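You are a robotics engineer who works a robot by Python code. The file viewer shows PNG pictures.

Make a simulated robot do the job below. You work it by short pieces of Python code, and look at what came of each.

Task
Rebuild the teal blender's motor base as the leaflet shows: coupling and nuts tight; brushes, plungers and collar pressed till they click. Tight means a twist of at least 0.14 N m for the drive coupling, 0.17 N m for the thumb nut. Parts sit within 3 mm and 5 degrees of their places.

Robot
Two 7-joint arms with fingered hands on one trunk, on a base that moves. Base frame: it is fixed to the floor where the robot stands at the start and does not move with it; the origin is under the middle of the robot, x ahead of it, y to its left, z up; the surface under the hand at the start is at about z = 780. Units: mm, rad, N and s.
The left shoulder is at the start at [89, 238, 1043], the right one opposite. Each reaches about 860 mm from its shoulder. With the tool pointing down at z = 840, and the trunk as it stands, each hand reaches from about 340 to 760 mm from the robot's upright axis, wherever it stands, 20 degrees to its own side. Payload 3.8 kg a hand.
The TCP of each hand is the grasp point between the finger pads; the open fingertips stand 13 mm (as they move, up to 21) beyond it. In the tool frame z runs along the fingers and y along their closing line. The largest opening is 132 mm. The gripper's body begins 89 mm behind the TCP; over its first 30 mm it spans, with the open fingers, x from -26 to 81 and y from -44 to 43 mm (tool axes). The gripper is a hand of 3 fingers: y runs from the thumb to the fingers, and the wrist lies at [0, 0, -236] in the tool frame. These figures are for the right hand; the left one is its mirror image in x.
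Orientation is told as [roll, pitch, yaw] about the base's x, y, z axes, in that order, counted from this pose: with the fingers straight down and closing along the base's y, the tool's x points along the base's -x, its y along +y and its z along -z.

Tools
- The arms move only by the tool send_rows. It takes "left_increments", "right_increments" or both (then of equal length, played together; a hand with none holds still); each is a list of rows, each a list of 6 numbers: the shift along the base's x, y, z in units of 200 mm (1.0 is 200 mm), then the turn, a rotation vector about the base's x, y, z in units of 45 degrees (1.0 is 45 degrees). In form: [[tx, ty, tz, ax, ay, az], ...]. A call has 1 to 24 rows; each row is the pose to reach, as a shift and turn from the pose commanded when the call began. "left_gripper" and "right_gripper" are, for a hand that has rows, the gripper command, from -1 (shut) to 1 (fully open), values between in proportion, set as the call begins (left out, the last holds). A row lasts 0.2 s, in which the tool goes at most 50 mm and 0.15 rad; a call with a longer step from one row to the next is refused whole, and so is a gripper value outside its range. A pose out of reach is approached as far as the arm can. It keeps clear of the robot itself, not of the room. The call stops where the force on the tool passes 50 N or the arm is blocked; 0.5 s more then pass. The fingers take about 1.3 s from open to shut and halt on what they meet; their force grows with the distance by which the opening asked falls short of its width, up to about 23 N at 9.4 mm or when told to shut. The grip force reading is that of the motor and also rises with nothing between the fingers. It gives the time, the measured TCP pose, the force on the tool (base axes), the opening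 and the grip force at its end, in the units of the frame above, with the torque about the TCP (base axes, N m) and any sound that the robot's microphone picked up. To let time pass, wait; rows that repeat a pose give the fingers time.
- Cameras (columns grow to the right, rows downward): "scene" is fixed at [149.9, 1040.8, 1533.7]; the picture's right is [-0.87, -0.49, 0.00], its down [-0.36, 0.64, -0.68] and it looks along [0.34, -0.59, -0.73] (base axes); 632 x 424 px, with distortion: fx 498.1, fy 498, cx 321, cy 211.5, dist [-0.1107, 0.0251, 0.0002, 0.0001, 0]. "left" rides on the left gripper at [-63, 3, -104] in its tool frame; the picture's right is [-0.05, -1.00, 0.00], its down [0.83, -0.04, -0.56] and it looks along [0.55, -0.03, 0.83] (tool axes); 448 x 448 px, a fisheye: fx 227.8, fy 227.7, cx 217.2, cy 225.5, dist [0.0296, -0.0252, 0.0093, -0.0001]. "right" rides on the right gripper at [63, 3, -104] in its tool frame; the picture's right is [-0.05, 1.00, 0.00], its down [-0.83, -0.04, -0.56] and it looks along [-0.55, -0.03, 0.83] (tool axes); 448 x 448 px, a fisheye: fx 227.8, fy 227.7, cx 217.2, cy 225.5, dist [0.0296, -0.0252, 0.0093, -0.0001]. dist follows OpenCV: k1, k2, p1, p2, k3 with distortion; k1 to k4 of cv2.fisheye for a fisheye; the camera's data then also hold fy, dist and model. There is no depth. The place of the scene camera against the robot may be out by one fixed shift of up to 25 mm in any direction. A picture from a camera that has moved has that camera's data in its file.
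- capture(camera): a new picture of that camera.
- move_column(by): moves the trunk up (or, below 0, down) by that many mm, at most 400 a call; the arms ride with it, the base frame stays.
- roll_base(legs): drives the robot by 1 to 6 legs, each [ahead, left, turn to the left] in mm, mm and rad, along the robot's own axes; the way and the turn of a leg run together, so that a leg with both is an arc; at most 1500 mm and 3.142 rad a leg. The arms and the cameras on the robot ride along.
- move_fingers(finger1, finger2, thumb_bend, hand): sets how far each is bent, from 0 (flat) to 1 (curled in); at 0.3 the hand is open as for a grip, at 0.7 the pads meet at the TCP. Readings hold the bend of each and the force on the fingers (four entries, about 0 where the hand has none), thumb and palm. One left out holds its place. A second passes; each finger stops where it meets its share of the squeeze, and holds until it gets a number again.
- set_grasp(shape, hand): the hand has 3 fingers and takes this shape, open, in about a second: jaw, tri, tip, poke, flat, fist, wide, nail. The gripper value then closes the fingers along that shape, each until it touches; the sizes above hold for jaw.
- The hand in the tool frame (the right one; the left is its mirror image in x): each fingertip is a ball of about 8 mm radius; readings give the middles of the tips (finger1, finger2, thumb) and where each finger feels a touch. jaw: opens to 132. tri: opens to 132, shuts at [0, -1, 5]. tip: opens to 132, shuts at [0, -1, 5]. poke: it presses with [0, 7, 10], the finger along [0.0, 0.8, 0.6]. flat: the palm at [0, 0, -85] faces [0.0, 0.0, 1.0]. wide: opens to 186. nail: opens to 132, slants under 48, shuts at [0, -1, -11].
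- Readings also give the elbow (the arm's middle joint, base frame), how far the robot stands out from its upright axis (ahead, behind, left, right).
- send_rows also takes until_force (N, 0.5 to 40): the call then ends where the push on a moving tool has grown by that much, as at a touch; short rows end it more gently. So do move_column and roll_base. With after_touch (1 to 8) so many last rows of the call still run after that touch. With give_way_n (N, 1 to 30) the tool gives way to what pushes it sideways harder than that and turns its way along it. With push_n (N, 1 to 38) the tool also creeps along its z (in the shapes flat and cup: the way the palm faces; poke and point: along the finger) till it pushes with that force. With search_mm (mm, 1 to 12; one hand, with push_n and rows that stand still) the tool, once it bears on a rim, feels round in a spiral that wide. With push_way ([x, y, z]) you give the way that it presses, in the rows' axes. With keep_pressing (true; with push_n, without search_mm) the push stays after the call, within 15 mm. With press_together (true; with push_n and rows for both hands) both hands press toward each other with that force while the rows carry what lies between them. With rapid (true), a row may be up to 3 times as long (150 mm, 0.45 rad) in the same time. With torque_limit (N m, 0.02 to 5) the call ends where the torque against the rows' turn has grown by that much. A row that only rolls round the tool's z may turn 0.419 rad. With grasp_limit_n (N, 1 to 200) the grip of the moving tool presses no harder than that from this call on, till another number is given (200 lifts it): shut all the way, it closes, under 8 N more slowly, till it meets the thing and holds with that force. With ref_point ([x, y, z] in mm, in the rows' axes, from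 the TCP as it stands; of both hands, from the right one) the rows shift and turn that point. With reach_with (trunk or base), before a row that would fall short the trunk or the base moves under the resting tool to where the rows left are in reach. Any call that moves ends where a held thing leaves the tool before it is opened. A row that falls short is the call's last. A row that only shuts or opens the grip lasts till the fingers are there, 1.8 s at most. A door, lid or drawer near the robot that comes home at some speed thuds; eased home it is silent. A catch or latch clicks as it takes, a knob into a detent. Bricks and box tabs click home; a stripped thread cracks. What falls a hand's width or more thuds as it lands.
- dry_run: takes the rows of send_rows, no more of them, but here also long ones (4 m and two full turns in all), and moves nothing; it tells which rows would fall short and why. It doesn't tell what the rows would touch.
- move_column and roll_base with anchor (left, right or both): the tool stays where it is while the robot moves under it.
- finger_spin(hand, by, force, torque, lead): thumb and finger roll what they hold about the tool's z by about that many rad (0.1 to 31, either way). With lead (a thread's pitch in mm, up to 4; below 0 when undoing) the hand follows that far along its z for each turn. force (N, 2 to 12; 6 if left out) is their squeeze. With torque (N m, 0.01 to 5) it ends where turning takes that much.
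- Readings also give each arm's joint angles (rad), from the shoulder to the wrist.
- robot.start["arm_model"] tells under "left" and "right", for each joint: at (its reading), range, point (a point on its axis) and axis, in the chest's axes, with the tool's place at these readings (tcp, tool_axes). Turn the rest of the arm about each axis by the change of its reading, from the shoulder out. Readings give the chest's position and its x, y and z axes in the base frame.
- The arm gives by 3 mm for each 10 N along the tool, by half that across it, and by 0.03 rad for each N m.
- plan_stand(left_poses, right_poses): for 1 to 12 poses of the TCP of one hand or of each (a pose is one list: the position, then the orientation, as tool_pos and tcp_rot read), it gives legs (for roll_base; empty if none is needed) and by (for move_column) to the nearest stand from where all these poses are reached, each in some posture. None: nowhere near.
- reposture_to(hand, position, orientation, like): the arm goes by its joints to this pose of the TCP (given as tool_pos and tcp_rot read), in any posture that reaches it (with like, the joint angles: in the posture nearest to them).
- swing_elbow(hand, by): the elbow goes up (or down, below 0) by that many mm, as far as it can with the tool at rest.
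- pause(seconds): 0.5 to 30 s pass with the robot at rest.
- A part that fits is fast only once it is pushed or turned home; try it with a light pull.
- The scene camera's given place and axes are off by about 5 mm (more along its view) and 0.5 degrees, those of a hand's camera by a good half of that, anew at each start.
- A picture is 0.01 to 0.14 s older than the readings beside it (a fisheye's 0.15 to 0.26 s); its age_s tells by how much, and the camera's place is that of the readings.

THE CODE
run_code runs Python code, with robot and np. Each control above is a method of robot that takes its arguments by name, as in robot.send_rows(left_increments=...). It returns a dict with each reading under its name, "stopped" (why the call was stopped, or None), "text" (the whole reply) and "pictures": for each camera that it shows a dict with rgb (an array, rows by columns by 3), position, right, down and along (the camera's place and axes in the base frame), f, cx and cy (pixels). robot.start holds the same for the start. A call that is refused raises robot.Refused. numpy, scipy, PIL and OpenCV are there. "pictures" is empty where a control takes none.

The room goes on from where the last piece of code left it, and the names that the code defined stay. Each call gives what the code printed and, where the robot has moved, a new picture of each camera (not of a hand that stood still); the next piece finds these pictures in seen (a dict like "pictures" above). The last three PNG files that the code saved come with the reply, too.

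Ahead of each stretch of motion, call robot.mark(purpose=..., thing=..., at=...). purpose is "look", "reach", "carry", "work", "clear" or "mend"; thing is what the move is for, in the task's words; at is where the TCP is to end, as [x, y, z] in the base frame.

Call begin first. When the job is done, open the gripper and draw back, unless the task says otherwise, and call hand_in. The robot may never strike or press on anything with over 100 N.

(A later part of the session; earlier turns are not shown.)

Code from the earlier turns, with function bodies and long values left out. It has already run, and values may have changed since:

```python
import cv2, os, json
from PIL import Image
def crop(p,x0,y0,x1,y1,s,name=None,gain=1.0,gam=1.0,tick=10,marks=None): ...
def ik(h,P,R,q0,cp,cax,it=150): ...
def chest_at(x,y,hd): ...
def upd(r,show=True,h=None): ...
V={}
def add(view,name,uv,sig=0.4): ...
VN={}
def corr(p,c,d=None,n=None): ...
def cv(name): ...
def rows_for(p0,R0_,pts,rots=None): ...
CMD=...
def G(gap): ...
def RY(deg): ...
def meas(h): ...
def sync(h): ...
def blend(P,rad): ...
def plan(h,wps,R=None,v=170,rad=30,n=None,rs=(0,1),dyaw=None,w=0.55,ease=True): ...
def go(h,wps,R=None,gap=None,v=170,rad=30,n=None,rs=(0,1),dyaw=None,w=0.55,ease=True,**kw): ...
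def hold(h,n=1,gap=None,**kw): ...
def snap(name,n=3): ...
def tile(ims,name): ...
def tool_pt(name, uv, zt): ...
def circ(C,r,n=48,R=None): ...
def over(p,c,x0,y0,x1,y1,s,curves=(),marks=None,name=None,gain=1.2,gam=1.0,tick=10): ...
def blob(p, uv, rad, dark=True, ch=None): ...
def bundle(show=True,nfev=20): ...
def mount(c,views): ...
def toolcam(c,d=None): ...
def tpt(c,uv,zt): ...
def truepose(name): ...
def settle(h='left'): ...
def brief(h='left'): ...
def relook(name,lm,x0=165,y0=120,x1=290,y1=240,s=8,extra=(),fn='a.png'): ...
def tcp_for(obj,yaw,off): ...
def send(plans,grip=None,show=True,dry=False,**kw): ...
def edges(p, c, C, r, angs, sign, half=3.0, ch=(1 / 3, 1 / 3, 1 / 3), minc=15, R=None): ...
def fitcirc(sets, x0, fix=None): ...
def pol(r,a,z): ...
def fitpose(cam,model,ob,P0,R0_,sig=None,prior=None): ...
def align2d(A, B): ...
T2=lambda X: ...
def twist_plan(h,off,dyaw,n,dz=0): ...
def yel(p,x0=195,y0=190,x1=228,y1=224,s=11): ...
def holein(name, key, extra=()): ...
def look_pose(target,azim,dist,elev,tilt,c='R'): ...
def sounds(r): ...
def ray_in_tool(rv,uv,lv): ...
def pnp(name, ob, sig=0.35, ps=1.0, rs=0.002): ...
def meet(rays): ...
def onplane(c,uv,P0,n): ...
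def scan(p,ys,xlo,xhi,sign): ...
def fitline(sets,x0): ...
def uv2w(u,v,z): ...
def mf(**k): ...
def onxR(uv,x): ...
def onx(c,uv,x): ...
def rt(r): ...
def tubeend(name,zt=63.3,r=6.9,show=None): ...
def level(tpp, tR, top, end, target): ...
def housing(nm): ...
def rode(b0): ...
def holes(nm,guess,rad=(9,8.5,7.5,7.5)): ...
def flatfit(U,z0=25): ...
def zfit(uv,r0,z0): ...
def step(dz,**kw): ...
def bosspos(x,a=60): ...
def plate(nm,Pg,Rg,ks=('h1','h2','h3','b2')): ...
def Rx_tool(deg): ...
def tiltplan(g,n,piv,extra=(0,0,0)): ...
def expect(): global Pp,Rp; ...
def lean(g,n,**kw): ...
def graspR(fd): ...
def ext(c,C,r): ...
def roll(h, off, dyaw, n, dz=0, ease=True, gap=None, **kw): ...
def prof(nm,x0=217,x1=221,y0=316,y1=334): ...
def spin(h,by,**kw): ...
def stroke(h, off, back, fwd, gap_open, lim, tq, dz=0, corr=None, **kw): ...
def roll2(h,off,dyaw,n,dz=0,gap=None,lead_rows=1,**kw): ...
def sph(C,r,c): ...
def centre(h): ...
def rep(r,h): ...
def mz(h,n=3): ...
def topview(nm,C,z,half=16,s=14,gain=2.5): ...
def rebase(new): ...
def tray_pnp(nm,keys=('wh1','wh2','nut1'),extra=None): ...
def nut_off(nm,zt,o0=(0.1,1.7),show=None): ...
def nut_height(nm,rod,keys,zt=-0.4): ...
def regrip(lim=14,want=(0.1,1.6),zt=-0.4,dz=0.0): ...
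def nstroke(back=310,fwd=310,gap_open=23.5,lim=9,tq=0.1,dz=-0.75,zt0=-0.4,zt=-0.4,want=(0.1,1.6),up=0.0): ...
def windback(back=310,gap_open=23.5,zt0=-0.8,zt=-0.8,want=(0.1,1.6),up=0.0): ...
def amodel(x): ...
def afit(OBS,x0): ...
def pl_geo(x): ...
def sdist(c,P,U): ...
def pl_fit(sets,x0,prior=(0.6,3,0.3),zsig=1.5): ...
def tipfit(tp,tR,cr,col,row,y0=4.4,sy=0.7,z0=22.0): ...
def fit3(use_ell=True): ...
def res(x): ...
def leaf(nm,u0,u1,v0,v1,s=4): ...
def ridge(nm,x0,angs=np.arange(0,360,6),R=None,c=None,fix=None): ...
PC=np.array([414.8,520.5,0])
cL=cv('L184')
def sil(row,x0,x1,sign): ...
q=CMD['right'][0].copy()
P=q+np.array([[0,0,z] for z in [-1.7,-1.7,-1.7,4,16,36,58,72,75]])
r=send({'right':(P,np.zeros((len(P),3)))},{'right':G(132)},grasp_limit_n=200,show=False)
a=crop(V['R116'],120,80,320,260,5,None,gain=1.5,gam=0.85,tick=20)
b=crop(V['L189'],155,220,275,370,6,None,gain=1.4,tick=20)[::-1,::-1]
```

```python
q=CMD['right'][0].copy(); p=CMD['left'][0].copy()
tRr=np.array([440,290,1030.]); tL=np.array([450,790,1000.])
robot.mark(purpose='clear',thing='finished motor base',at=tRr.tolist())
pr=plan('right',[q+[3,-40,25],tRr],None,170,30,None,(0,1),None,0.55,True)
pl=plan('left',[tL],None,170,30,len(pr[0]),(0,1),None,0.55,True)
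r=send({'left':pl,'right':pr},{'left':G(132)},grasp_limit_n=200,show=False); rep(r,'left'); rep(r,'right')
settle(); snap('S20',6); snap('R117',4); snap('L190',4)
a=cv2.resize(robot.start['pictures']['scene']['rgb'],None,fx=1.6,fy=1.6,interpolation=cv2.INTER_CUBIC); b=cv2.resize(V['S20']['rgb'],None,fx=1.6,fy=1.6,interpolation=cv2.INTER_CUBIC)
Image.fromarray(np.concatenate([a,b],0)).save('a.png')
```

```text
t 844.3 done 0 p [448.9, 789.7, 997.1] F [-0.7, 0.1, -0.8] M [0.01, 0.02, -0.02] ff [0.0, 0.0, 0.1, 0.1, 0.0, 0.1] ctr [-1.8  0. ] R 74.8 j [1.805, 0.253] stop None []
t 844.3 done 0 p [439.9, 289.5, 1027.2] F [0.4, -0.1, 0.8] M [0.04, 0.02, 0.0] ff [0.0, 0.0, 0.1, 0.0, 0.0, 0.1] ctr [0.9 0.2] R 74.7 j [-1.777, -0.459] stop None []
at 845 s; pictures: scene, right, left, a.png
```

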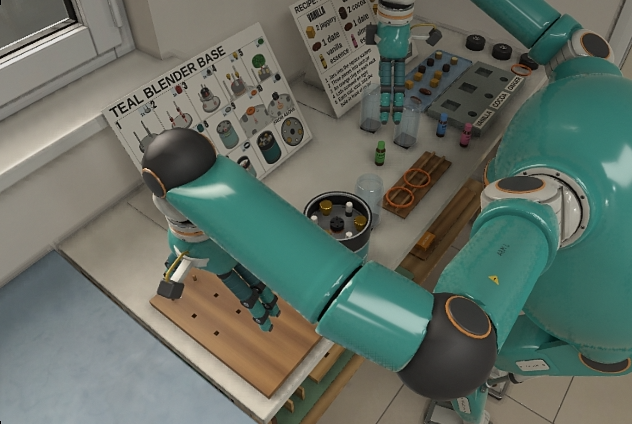

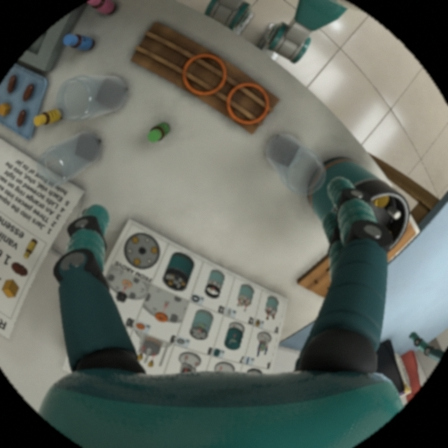

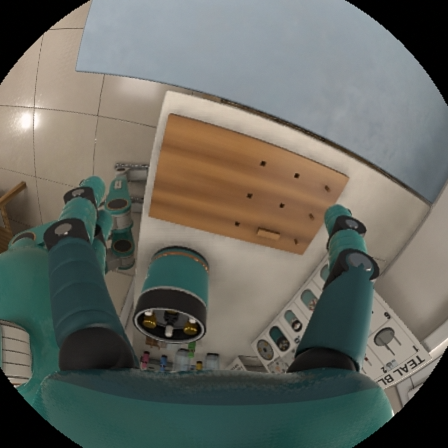

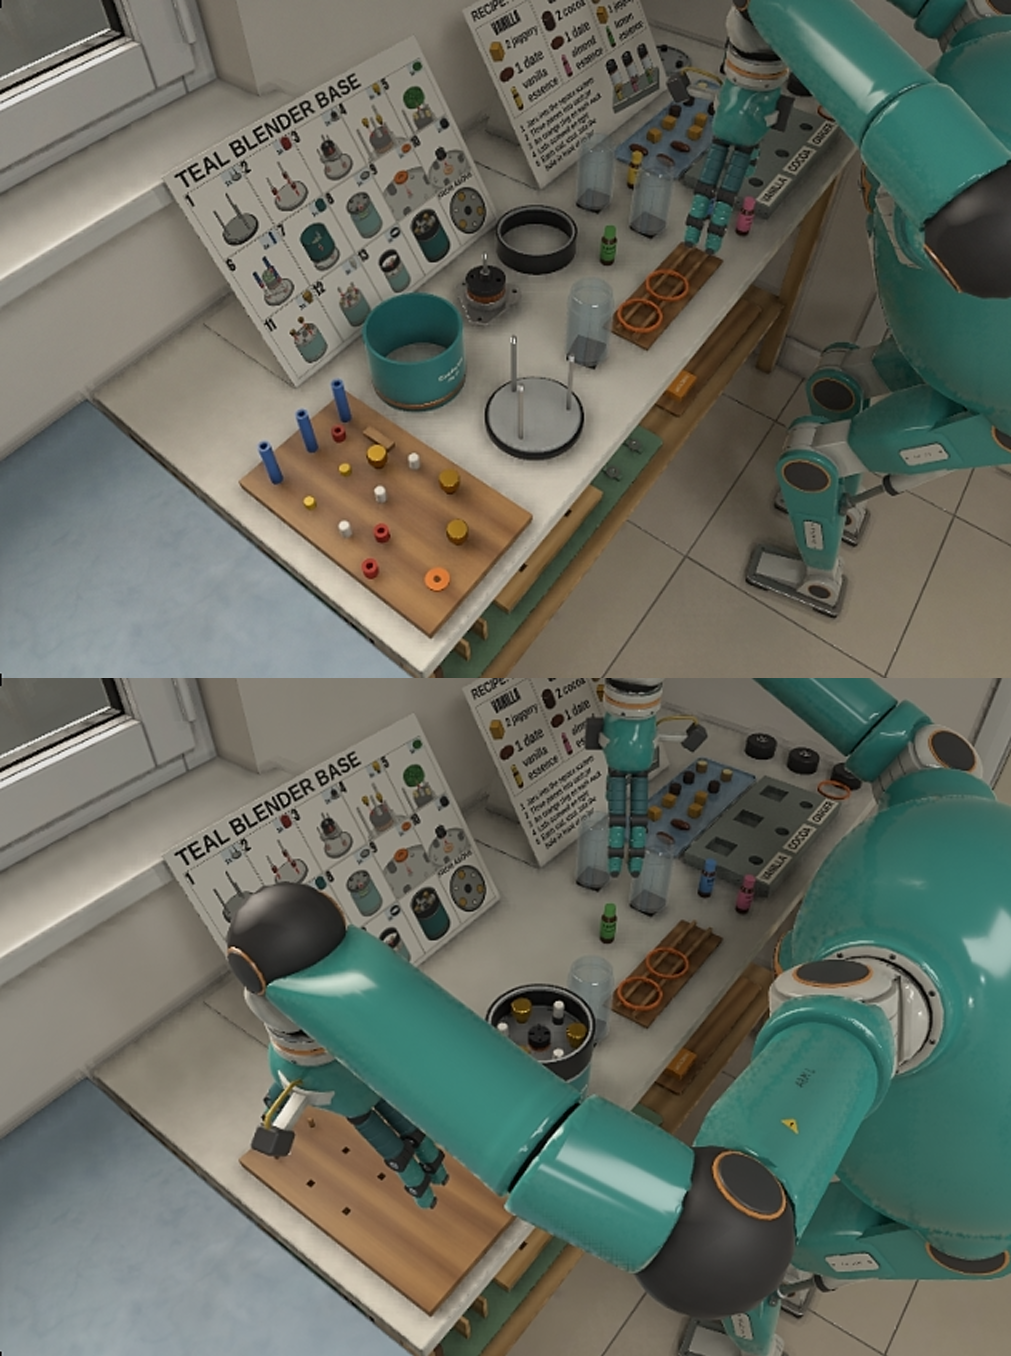

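Request:
hand_in()

```text
Handed in.
```

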